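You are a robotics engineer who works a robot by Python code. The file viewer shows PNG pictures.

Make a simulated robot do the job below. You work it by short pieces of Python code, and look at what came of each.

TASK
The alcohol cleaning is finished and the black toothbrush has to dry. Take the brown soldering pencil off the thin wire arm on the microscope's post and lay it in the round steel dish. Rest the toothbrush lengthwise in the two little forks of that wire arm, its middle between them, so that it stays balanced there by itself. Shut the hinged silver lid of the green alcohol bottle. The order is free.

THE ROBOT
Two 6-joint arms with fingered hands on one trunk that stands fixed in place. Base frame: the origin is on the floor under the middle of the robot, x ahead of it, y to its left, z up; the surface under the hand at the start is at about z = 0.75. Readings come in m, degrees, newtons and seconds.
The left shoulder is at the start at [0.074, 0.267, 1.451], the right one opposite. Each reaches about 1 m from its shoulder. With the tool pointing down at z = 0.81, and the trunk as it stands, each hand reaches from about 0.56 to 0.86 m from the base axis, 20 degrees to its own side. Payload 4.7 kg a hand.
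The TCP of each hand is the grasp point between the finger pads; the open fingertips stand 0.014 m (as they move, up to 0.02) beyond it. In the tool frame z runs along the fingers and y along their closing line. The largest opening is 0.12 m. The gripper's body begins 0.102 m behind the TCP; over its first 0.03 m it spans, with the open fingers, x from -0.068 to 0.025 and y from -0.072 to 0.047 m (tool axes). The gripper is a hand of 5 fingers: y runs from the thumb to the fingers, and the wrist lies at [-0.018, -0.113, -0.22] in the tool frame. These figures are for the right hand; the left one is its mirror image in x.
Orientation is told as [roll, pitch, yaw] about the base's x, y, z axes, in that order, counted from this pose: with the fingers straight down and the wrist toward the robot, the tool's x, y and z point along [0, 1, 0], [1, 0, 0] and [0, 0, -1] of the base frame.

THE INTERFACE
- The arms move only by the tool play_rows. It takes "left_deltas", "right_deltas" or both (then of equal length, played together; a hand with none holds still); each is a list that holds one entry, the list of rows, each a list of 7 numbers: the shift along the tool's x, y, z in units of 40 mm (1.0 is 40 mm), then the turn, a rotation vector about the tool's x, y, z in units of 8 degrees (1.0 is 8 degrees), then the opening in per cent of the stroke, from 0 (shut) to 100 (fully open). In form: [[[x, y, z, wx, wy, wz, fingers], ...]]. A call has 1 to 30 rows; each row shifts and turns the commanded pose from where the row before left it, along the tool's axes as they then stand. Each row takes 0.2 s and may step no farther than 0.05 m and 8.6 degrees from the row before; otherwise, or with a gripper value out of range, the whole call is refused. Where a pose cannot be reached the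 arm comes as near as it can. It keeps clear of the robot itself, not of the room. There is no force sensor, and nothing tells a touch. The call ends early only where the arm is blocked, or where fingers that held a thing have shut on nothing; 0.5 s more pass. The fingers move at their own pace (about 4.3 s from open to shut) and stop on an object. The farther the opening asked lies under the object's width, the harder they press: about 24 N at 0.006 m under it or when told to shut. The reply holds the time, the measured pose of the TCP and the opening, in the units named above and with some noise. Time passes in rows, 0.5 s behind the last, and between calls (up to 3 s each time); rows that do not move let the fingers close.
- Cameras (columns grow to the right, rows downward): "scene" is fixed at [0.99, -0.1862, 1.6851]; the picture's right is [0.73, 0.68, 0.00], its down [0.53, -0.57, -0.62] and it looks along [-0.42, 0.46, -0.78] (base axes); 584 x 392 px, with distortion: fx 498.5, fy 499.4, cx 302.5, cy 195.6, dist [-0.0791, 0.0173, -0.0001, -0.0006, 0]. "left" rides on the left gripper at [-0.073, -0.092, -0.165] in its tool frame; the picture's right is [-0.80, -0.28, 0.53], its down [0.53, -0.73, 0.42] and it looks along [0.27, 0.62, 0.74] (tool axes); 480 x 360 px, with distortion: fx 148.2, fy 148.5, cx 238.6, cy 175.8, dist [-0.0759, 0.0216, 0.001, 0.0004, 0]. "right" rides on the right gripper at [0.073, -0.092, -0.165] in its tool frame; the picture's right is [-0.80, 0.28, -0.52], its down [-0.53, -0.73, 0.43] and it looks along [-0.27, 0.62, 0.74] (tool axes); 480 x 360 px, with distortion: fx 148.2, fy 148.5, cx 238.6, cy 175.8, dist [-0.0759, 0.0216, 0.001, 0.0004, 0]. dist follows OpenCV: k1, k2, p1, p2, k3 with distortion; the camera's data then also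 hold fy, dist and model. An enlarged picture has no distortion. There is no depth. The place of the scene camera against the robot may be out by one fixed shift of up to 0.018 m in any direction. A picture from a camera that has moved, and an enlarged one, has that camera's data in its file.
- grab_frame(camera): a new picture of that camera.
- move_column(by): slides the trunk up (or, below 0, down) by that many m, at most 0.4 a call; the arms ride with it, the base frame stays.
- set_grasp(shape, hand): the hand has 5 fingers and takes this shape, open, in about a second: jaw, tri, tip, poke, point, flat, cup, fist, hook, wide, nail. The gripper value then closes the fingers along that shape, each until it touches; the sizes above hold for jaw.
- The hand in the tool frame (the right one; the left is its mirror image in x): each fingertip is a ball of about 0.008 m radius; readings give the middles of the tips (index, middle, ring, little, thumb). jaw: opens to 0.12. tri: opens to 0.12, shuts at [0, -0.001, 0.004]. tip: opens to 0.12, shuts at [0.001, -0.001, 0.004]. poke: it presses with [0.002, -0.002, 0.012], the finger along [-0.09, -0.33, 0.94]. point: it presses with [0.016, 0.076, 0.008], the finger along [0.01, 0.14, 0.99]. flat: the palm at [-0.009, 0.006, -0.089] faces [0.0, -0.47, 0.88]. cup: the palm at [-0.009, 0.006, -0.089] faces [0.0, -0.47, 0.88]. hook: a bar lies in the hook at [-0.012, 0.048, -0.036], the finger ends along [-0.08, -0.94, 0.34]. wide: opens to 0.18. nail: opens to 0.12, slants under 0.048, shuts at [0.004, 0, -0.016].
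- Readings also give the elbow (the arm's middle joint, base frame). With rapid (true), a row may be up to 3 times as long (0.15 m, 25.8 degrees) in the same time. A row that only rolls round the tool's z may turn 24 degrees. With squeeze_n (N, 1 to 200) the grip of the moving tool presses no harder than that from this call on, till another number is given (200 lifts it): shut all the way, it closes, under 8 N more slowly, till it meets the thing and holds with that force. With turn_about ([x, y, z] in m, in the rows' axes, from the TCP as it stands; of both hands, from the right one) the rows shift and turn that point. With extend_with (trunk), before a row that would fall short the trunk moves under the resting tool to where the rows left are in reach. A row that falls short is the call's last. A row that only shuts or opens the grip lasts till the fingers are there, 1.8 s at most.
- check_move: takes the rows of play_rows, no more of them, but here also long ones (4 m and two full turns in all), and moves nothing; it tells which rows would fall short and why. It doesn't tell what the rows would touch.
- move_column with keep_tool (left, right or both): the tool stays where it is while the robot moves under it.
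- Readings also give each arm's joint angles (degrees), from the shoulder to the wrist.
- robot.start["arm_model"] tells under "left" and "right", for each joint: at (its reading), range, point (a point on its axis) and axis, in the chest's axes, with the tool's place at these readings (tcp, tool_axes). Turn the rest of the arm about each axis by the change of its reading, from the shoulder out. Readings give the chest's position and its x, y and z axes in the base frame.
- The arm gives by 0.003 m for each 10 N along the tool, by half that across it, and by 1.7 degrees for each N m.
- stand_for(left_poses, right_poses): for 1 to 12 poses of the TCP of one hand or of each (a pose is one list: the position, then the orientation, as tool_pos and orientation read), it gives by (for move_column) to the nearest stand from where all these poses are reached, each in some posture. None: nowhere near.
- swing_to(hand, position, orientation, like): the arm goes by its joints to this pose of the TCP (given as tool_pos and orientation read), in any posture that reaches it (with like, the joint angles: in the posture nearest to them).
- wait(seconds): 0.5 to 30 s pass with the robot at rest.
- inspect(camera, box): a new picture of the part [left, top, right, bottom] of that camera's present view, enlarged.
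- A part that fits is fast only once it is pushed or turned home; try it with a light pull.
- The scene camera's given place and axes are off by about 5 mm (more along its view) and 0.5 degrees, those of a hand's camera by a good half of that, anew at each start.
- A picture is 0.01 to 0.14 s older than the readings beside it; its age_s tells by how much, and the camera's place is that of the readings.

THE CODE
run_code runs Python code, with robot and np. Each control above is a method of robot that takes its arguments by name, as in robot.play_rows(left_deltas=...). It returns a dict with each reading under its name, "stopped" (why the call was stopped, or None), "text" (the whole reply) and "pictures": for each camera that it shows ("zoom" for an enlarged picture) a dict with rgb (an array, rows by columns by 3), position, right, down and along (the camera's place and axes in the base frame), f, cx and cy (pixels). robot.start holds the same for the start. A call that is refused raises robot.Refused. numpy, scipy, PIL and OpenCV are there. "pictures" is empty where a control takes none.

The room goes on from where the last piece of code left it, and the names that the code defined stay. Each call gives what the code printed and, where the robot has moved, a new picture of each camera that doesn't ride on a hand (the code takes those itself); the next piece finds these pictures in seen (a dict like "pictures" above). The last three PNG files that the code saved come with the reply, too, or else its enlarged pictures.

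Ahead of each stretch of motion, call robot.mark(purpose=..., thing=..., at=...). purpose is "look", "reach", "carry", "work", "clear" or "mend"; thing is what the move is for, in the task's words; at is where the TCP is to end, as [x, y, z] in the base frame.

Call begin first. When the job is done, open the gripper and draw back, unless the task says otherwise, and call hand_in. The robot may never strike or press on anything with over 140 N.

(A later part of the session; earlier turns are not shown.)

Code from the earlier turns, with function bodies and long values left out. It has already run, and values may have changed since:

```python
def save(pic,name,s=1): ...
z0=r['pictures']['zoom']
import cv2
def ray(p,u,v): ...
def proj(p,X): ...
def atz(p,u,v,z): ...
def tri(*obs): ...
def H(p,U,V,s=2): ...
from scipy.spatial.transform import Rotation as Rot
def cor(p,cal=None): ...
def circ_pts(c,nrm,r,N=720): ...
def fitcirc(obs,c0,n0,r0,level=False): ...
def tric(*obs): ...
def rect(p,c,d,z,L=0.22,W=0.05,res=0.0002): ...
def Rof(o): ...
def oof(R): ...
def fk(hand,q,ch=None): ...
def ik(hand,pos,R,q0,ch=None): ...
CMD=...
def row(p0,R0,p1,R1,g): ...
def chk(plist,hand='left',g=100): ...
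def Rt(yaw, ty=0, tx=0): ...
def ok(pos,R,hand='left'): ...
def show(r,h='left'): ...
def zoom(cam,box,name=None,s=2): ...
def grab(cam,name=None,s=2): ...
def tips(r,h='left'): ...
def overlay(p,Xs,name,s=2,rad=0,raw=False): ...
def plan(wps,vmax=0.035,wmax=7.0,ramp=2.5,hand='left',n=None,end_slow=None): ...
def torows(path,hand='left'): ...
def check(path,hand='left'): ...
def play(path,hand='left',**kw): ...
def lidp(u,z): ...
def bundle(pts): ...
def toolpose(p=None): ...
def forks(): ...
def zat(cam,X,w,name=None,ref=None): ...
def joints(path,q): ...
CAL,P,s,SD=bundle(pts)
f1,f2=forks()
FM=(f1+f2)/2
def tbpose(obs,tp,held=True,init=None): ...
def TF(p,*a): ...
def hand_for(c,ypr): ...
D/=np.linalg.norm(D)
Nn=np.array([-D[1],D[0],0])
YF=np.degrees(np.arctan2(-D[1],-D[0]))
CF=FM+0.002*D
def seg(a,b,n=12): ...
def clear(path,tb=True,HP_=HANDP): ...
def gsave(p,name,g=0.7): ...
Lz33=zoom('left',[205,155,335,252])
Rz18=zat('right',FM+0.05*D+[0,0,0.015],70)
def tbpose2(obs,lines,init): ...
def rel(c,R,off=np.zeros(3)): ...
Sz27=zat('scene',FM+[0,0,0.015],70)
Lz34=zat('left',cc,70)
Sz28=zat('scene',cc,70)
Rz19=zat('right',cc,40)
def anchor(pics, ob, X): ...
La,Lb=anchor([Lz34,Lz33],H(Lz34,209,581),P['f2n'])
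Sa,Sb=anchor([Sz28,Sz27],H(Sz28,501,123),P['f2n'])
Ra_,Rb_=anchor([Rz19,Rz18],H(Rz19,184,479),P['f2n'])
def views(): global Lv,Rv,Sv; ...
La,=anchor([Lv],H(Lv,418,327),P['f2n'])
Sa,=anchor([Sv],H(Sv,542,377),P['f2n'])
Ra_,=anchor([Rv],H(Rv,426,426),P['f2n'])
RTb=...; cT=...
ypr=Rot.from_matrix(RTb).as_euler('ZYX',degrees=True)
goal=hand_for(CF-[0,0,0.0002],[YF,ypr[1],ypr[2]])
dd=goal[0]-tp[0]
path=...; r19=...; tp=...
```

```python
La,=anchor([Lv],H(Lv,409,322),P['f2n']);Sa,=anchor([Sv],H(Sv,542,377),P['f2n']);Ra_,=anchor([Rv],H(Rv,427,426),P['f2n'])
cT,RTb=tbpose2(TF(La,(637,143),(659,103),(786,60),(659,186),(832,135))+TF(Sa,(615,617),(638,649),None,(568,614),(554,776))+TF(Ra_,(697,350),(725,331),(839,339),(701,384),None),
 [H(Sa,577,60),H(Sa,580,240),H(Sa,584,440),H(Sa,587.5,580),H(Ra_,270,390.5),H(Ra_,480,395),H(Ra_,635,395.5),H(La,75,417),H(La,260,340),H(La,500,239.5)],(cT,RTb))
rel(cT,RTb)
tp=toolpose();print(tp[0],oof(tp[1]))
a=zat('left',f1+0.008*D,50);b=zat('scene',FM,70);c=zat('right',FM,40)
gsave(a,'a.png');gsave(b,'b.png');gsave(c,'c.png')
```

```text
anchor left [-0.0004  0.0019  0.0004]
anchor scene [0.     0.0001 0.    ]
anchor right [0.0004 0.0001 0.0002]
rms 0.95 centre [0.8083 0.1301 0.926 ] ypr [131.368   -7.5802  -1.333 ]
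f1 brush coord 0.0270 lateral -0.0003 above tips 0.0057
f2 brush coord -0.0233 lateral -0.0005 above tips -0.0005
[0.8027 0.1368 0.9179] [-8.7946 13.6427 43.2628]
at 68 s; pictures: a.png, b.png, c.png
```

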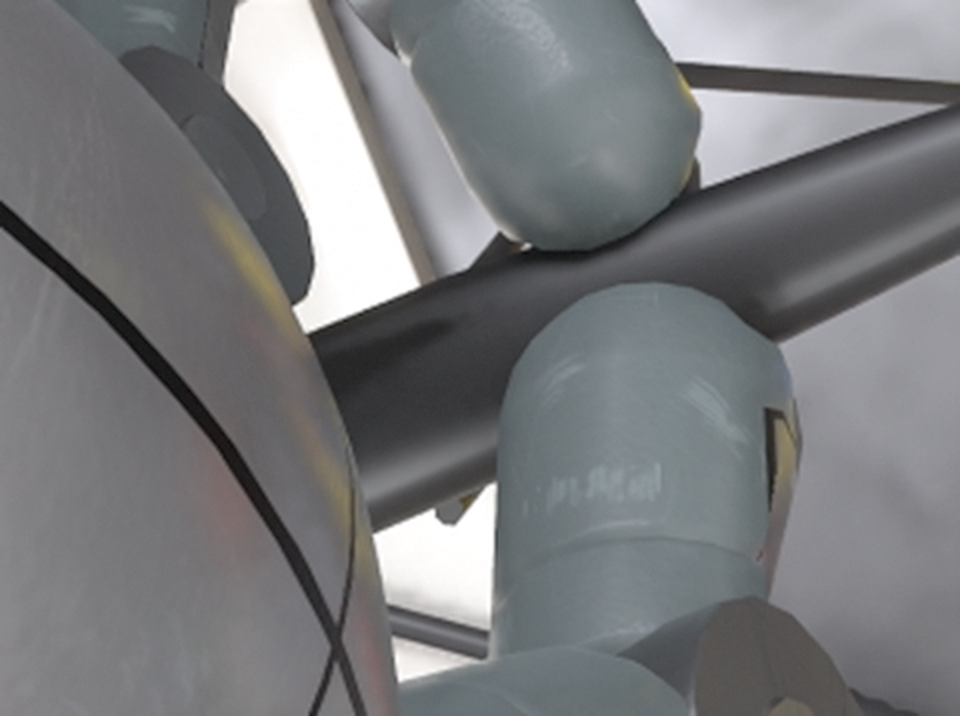

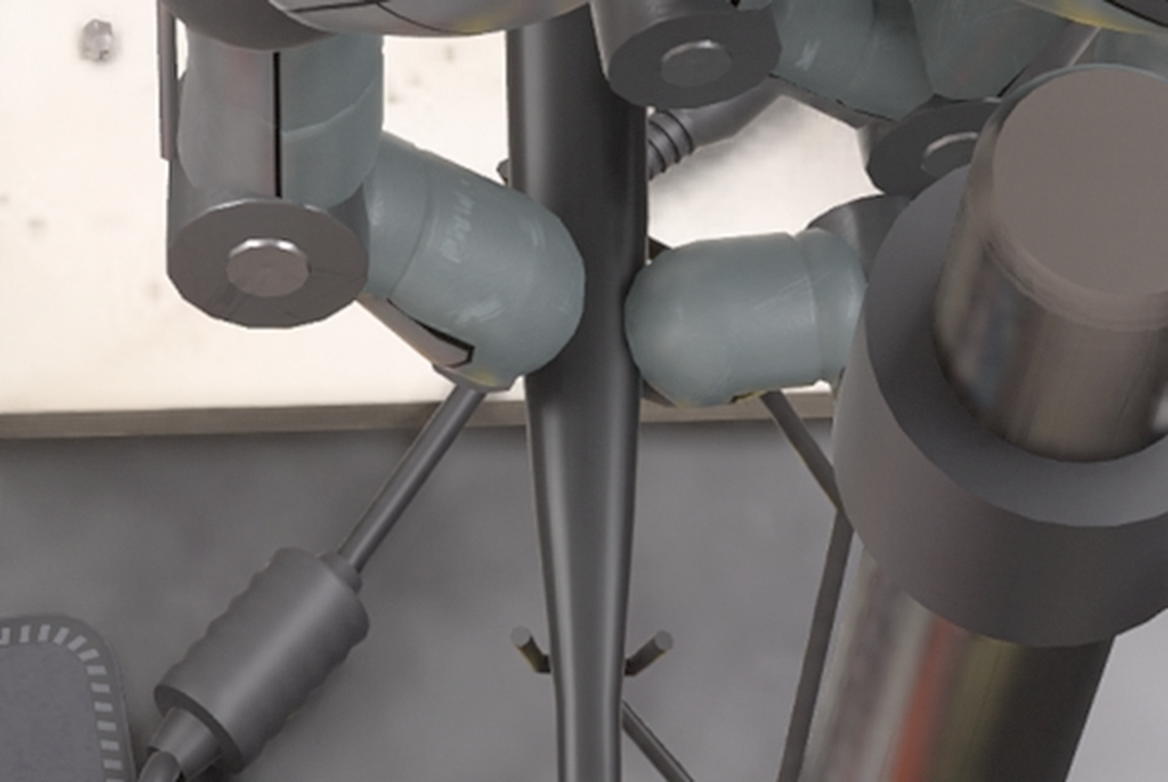

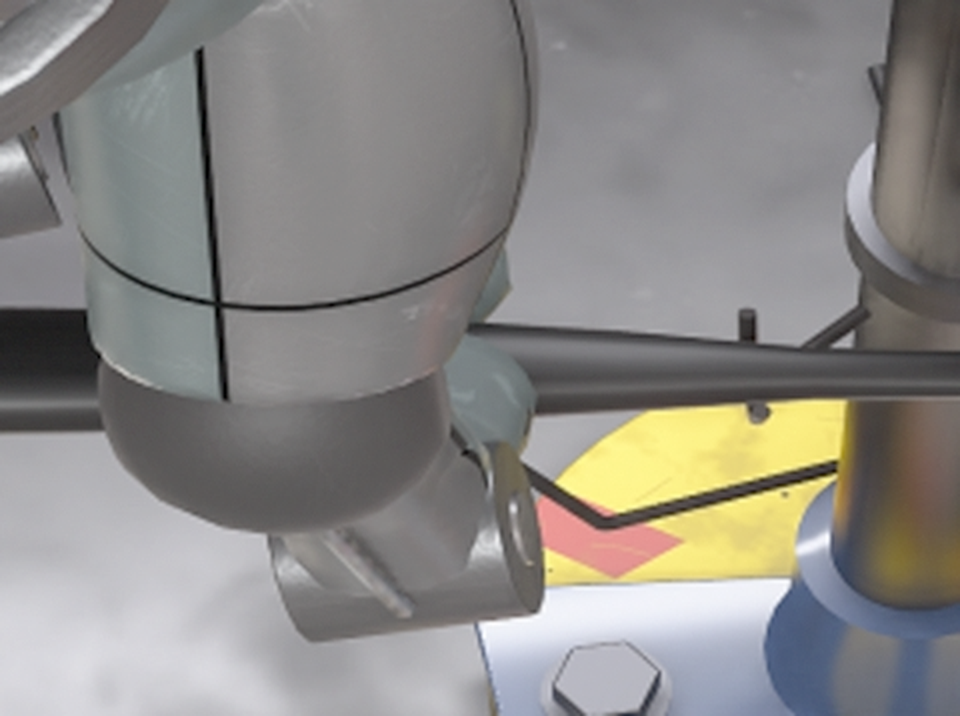

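```python
p0,Rr=CMD['left']
r20=play([(p0+0.0002*Nn+[0,0,-0.0016],Rr,0.),(p0+0.0003*Nn+[0,0,-0.0027],Rr,0.)])
tp=toolpose();print(tp[0],oof(tp[1]),'cmd',CMD['left'][0])
views()
```

```text
t 68.2 stopped None
  tool_pos [0.8033, 0.1367, 0.9182]
  orientation [-8.7, 13.7, 43.2]
  gripper_width 0.0047
  fingertips [[-0.0037, 0.0086, -0.0149], [0.01, -0.0036, -0.0694], [0.03, -0.0052, -0.0779], [0.0442, -0.0058, -0.0838], [-0.0031, -0.014, -0.0162]]
  joint angles [47.6, -0.8, 0.0, 62.4, -10.9, -88.1, 59.6]
  chest [0.0066, 0.0002, 1.3613]
  err mm [0.3603 0.2332 5.1168] deg [ 0.0741  0.0578 -0.3663]
[0.8029 0.1368 0.9175] [-8.8331 13.6093 43.204 ] cmd [0.8029 0.1365 0.9131]
at 68 s; pictures: scene, a.png, b.png, c.png
```

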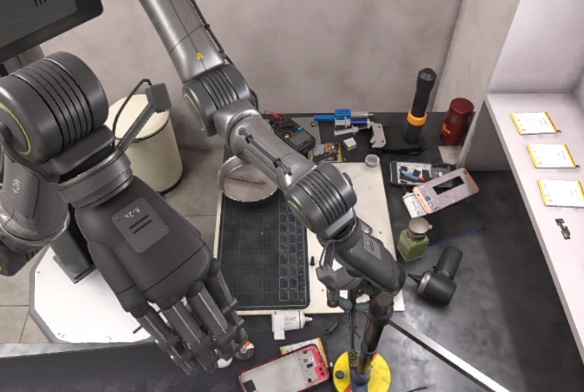

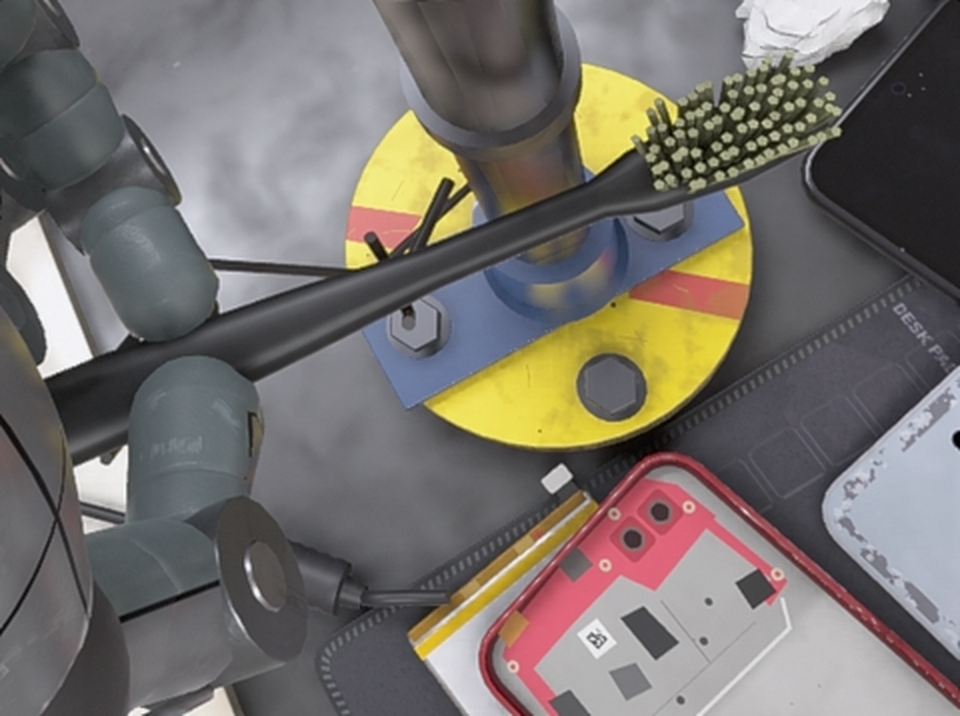

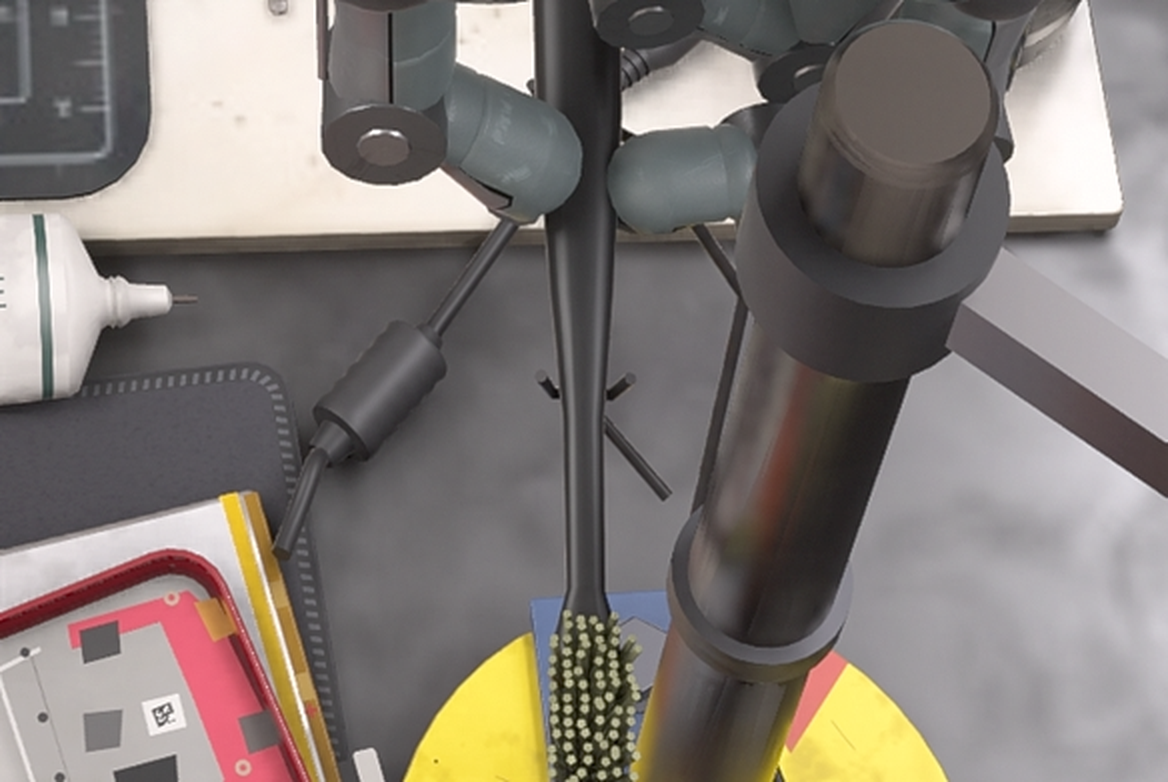

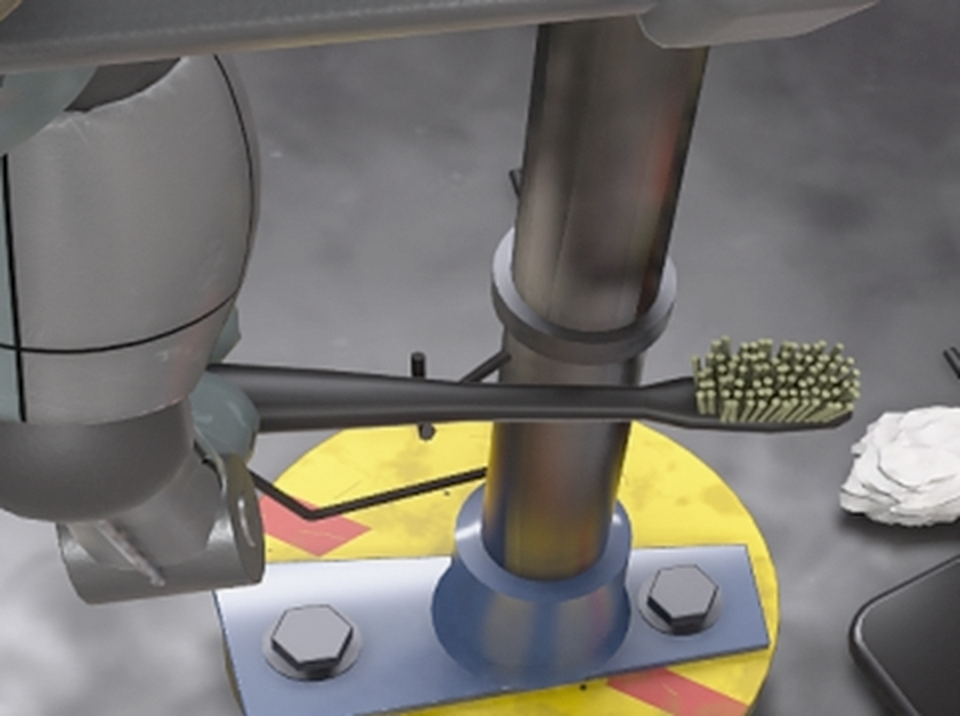

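```python
p0,Rr=CMD['left']
robot.mark(purpose='clear',thing='black toothbrush',at=[0.803,0.137,0.918])
r21=play([(p0+[0,0,0.0024],Rr,0.),(p0+[0,0,0.0042],Rr,0.)])
tp=toolpose();print(tp[0],oof(tp[1]),'cmd',CMD['left'][0])
if np.linalg.norm(np.array(r21['left_tool_pos'])-r19['left_tool_pos'])<0.0016:
    p1=CMD['left'][0]
    r22=play([(p1,Rr,12.),(p1,Rr,22.)])
    tp=toolpose();print(tp[0],oof(tp[1]),'cmd',CMD['left'][0])
views()
```

```text
t 68.7 stopped None
  tool_pos [0.8034, 0.1367, 0.9183]
  orientation [-8.7, 13.7, 43.3]
  gripper_width 0.0047
  fingertips [[-0.0037, 0.0086, -0.0149], [0.01, -0.0036, -0.0694], [0.03, -0.0052, -0.0779], [0.0442, -0.0058, -0.0838], [-0.0031, -0.014, -0.0162]]
  joint angles [47.7, -0.8, 0.0, 62.4, -10.9, -88.2, 59.6]
  chest [0.007, 0.0002, 1.3612]
  err mm [0.4603 0.2332 1.0168] deg [ 0.0741  0.0579 -0.2663]
[0.8029 0.1369 0.9176] [-8.7723 13.6723 43.2423] cmd [0.8029 0.1365 0.9173]
t 70.6 stopped None
  tool_pos [0.8036, 0.1369, 0.9154]
  orientation [-8.7, 13.8, 43.4]
  gripper_width 0.0265
  fingertips [[-0.0029, 0.0213, -0.0151], [0.0108, -0.0039, -0.0558], [0.0289, -0.0094, -0.0663], [0.0429, -0.0097, -0.0738], [-0.0034, -0.0236, -0.016]]
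  joint angles [47.6, -0.8, 0.0, 62.4, -10.9, -88.2, 59.6]
  chest [0.007, 0.0, 1.3601]
  err mm [ 0.6603  0.4332 -1.8832] deg [ 0.0052  0.1305 -0.1664]
[0.8021 0.1374 0.9164] [-8.7579 13.723  43.3671] cmd [0.8029 0.1365 0.9173]
at 71 s; pictures: scene, a.png, b.png, c.png
```

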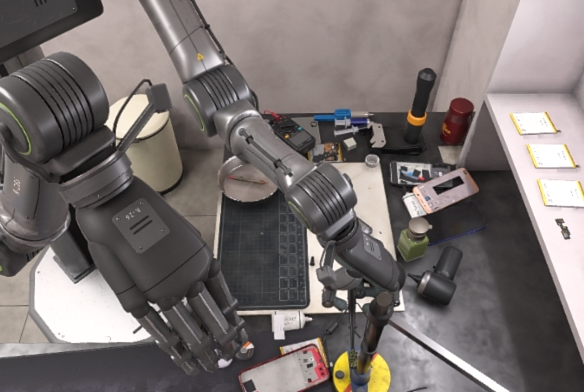

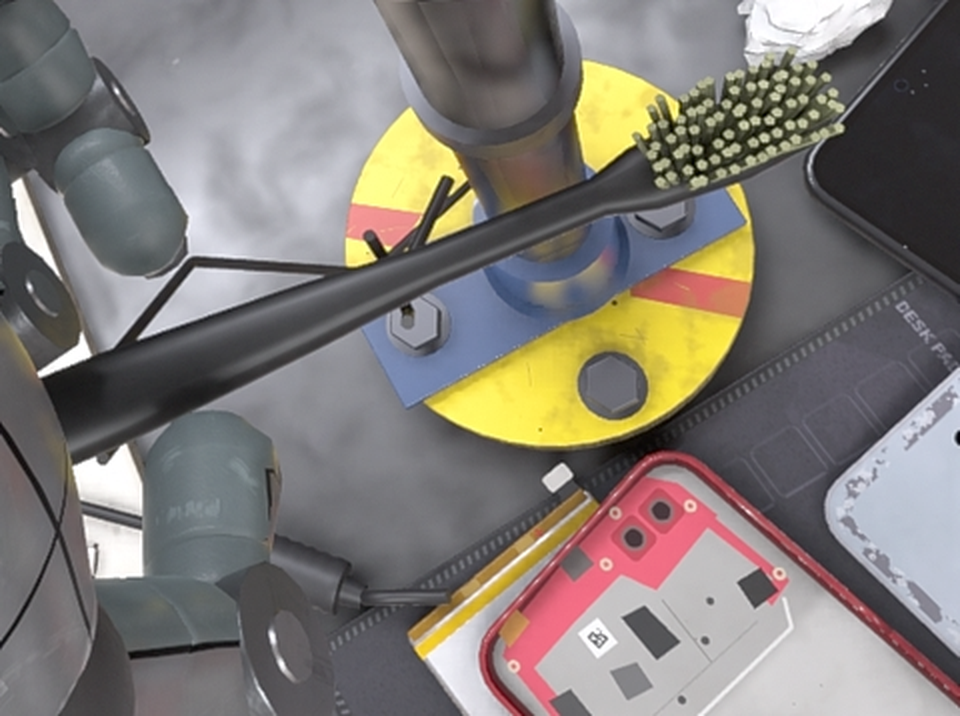

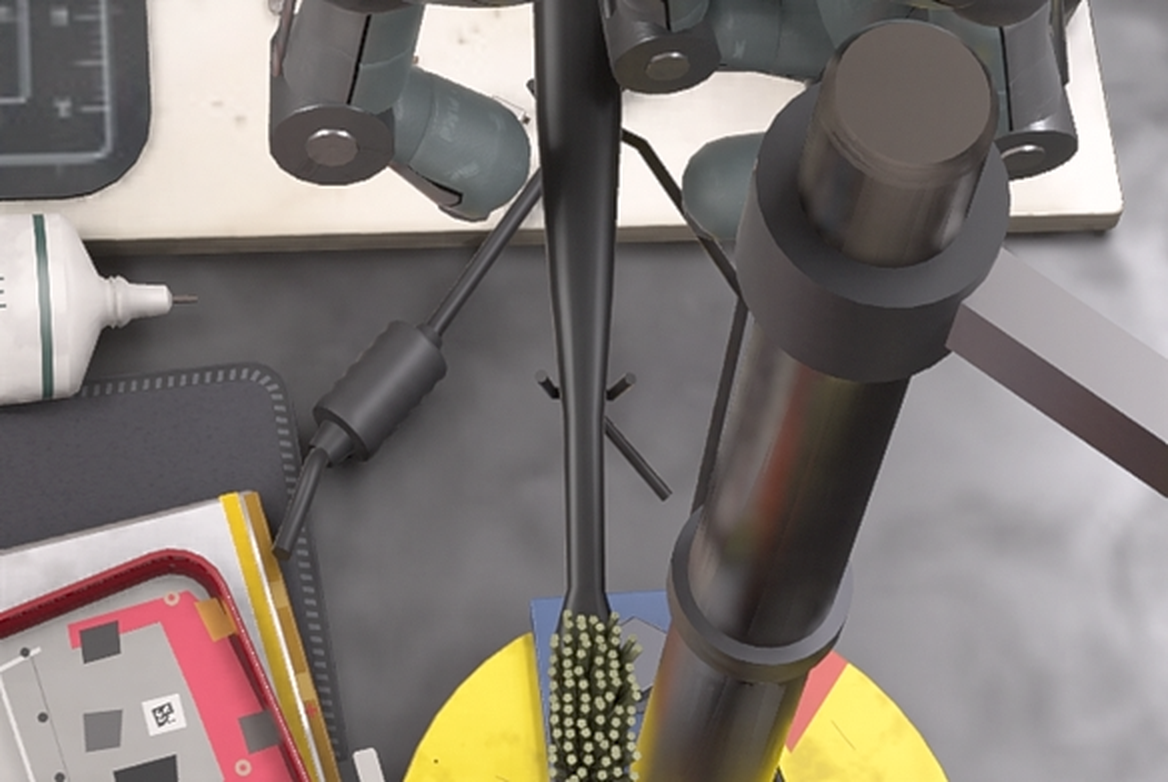

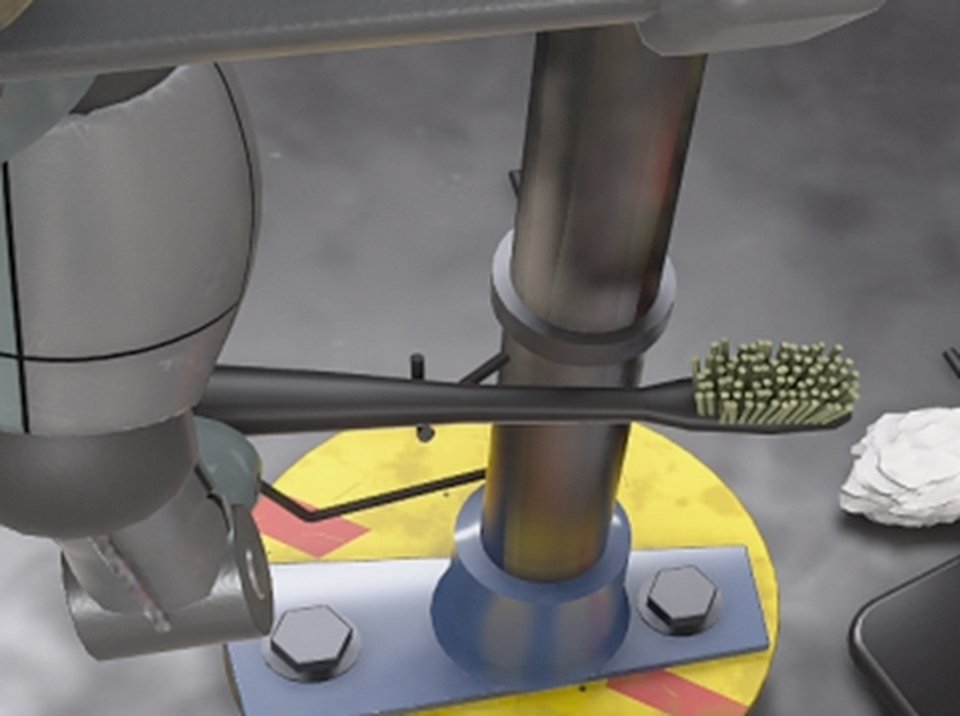

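```python
Sv_before=Sv
p0,Rr=CMD['left']
end=np.array([0.67,0.32,1.03])
path=plan([(p0+[0,0,0.012]-0.001*Nn,Rr,24,1.5),(p0+[0,0,0.045]-0.002*Nn-0.004*D,Rr,30,2),(p0+[-0.04,0.05,0.092],Rt(36,6,9),52),(end,Rt(15),100)],vmax=0.028,ramp=2.5)
print(len(path),check(path));clear(path[:8],tb=False)
robot.mark(purpose='clear',thing='black toothbrush',at=[float(a) for a in end])
r23=play(path,squeeze_n=200)
```

```text
15 every row is in reach
[0.8029 0.1363 0.9182] hand-fork 0.009 hand-collar 0.028 
[0.8027 0.1359 0.9223] hand-fork 0.012 hand-collar 0.028 
[0.802  0.1358 0.932 ] hand-fork 0.018 hand-collar 0.028 
[0.8007 0.1367 0.9476] hand-fork 0.030 hand-collar 0.030 
[0.7982 0.1387 0.9648] hand-fork 0.045 hand-collar 0.032 
[0.7886 0.1511 0.984 ] hand-fork 0.063 hand-collar 0.046 
[0.7733 0.172  1.0019] hand-fork 0.084 hand-collar 0.068 
[0.7587 0.1923 1.0111] hand-fork 0.102 hand-collar 0.089 
t 74.9 stopped None
  tool_pos [0.6693, 0.3226, 1.0321]
  orientation [-0.1, 0.1, 14.8]
  gripper_width 0.1179
  fingertips [[-0.0009, 0.0678, 0.0044], [0.0113, -0.0051, -0.0563], [0.0289, -0.0094, -0.0663], [0.0429, -0.0097, -0.0738], [-0.0002, -0.0689, 0.0033]]
  joint angles [30.1, 18.9, 0.0, 111.7, 7.1, -105.7, 24.2]
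  chest [0.0059, 0.0019, 1.3599]
  err mm [-0.7  2.6  2.1] deg [-0.1224  0.0709 -0.1999]
at 75 s; pictures: scene
```

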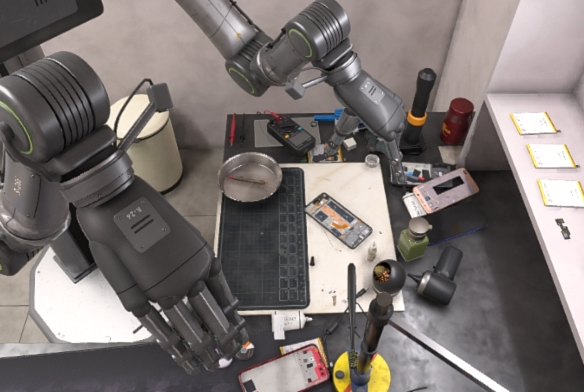

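```python
a=zat('scene',FM,170);b=zat('right',FM,90);c=zat('left',FM,90)
gsave(a,'a.png',.8)
d1=zoom('scene',[205,140,305,215]);d2=zoom('scene',[385,205,465,270]);d3=zoom('scene',[200,130,480,392])
save(np.vstack([np.hstack([d1['rgb'],d2['rgb']]),np.hstack([z0['rgb'],d3['rgb']])]),'c.png')
save((255*(np.hstack([b['rgb'],c['rgb']])/255.)**.8).astype('u1'),'b.png',1.5)
```

```text
at 75 s; pictures: a.png, c.png, b.png
```

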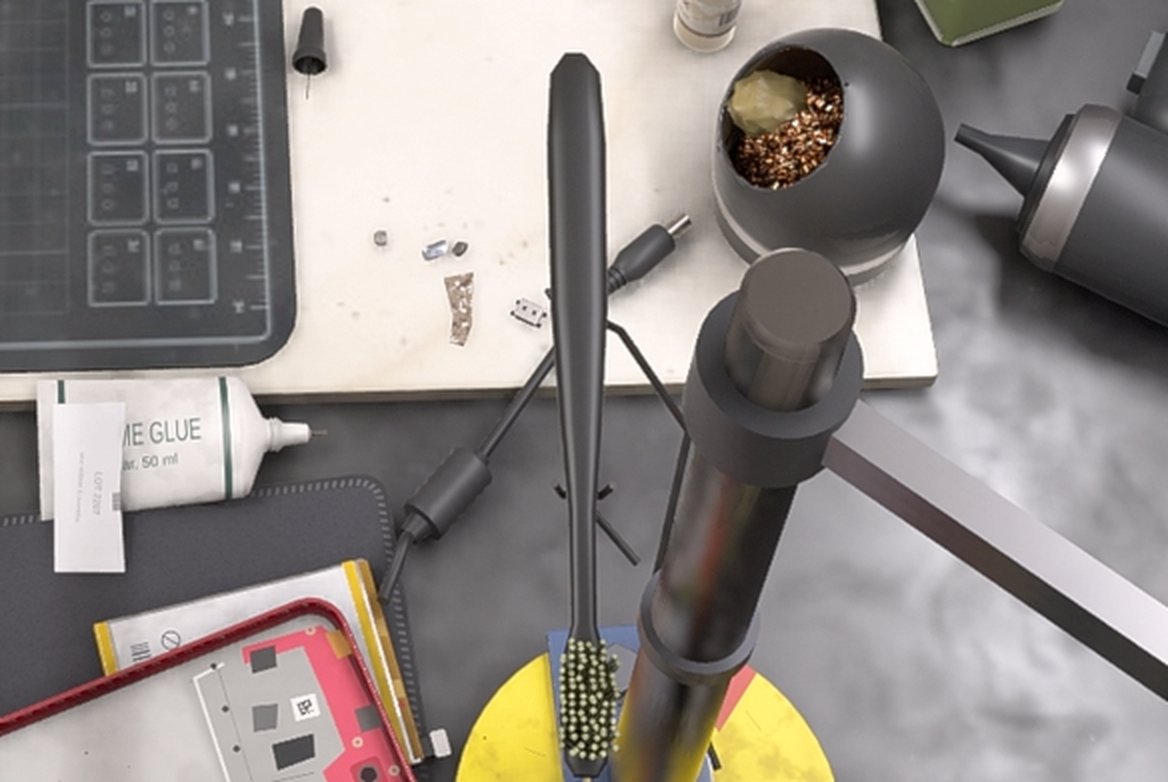

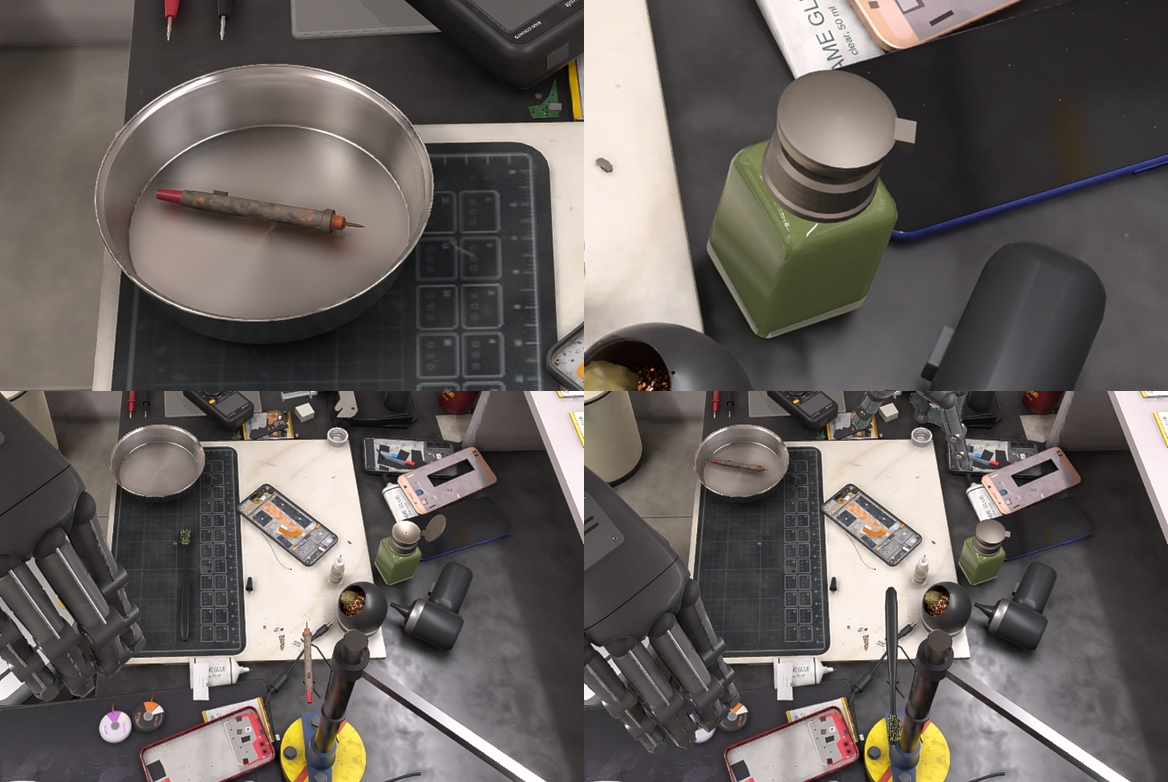

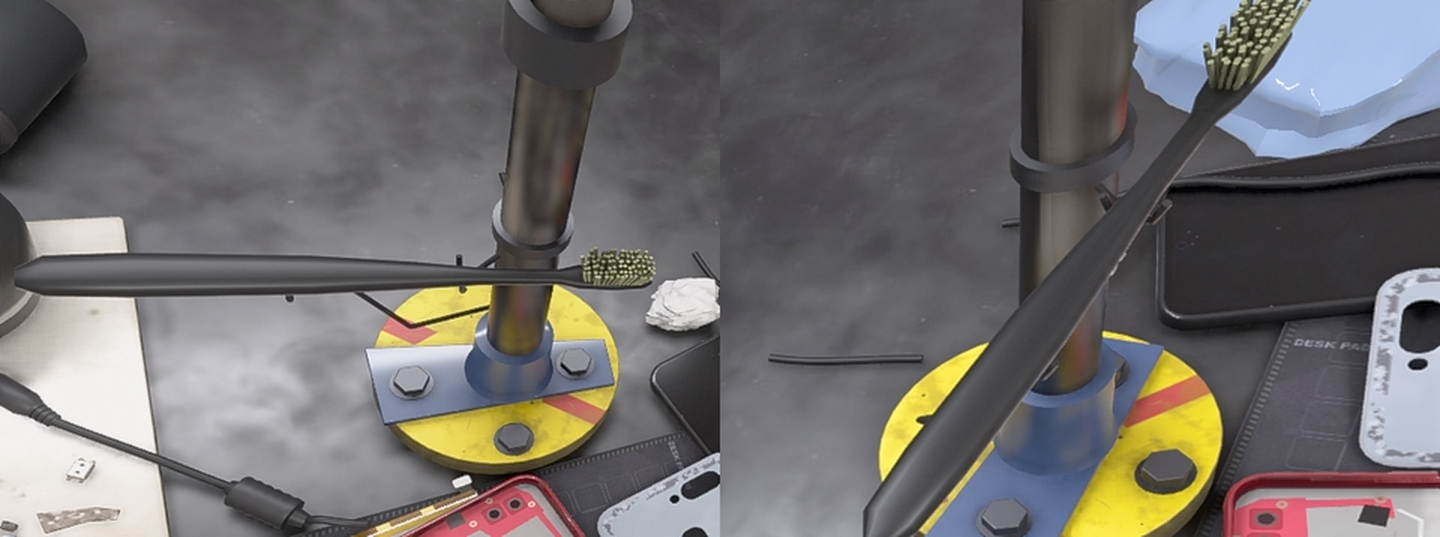

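```python
Ee,e1=tric(H(a,574,56),H(b,16,279,1.5));Eh,e2=tric(H(a,586,777),H(b,652,277,1.5))
print(Ee,e1,Eh,e2,'len',np.linalg.norm(Ee-Eh),'middle along',((Ee+Eh)/2-FM)@D,'lateral',((Ee+Eh)/2-FM)@Nn,'z',((Ee+Eh)/2-FM)[2],'tilt',np.degrees(np.arcsin((Ee-Eh)[2]/0.18)))
robot.wait(seconds=3)
S_after=zat('scene',FM+0.03*D+[0,0,0.005],112)
g=lambda p:cv2.cvtColor(p['rgb'],cv2.COLOR_RGB2GRAY)[305:388,274:320].astype('f4')
print('head shift px',cv2.phaseCorrelate(g(Sv_before),g(S_after)))
save(np.hstack([Sv_before['rgb'],S_after['rgb']]),'a.png')
```

```text
[0.7498 0.1979 0.9313] [0.0, 0.0] [0.8669 0.0632 0.9146] [0.0003, 0.0003] len 0.17923408143840175 middle along 0.0015478129357952154 lateral -4.553009892763756e-05 z -0.0006754961285546646 tilt 5.329970257450587
head shift px ((0.002789014079532137, 0.0070141102160121704), 0.9813582578191051)
at 78 s; pictures: scene, a.png
```

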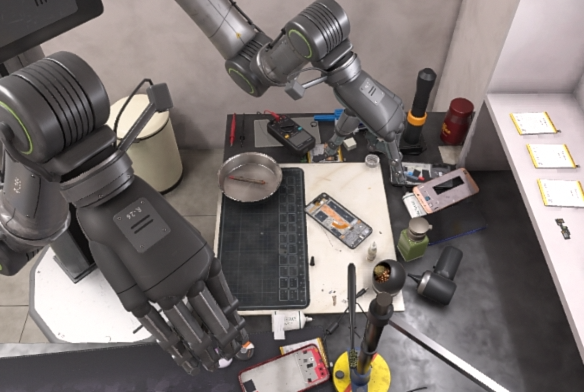

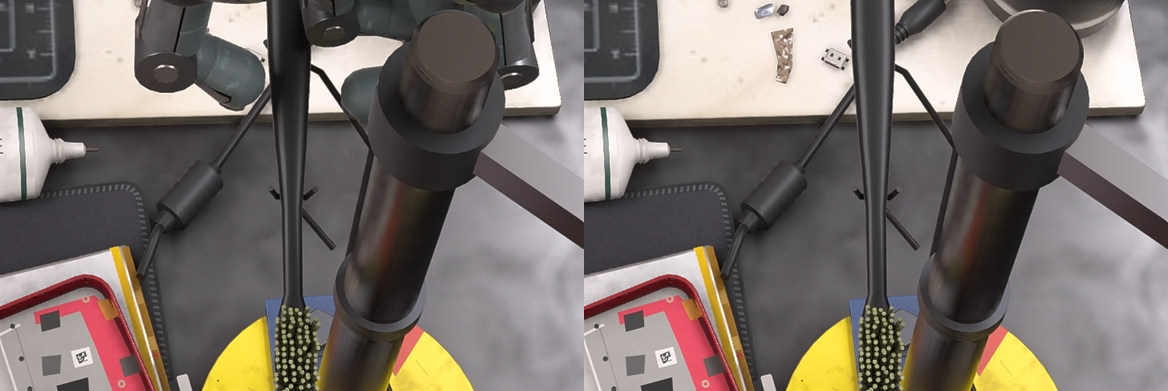

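Request:
hand_in()

```text
Handed in.
```

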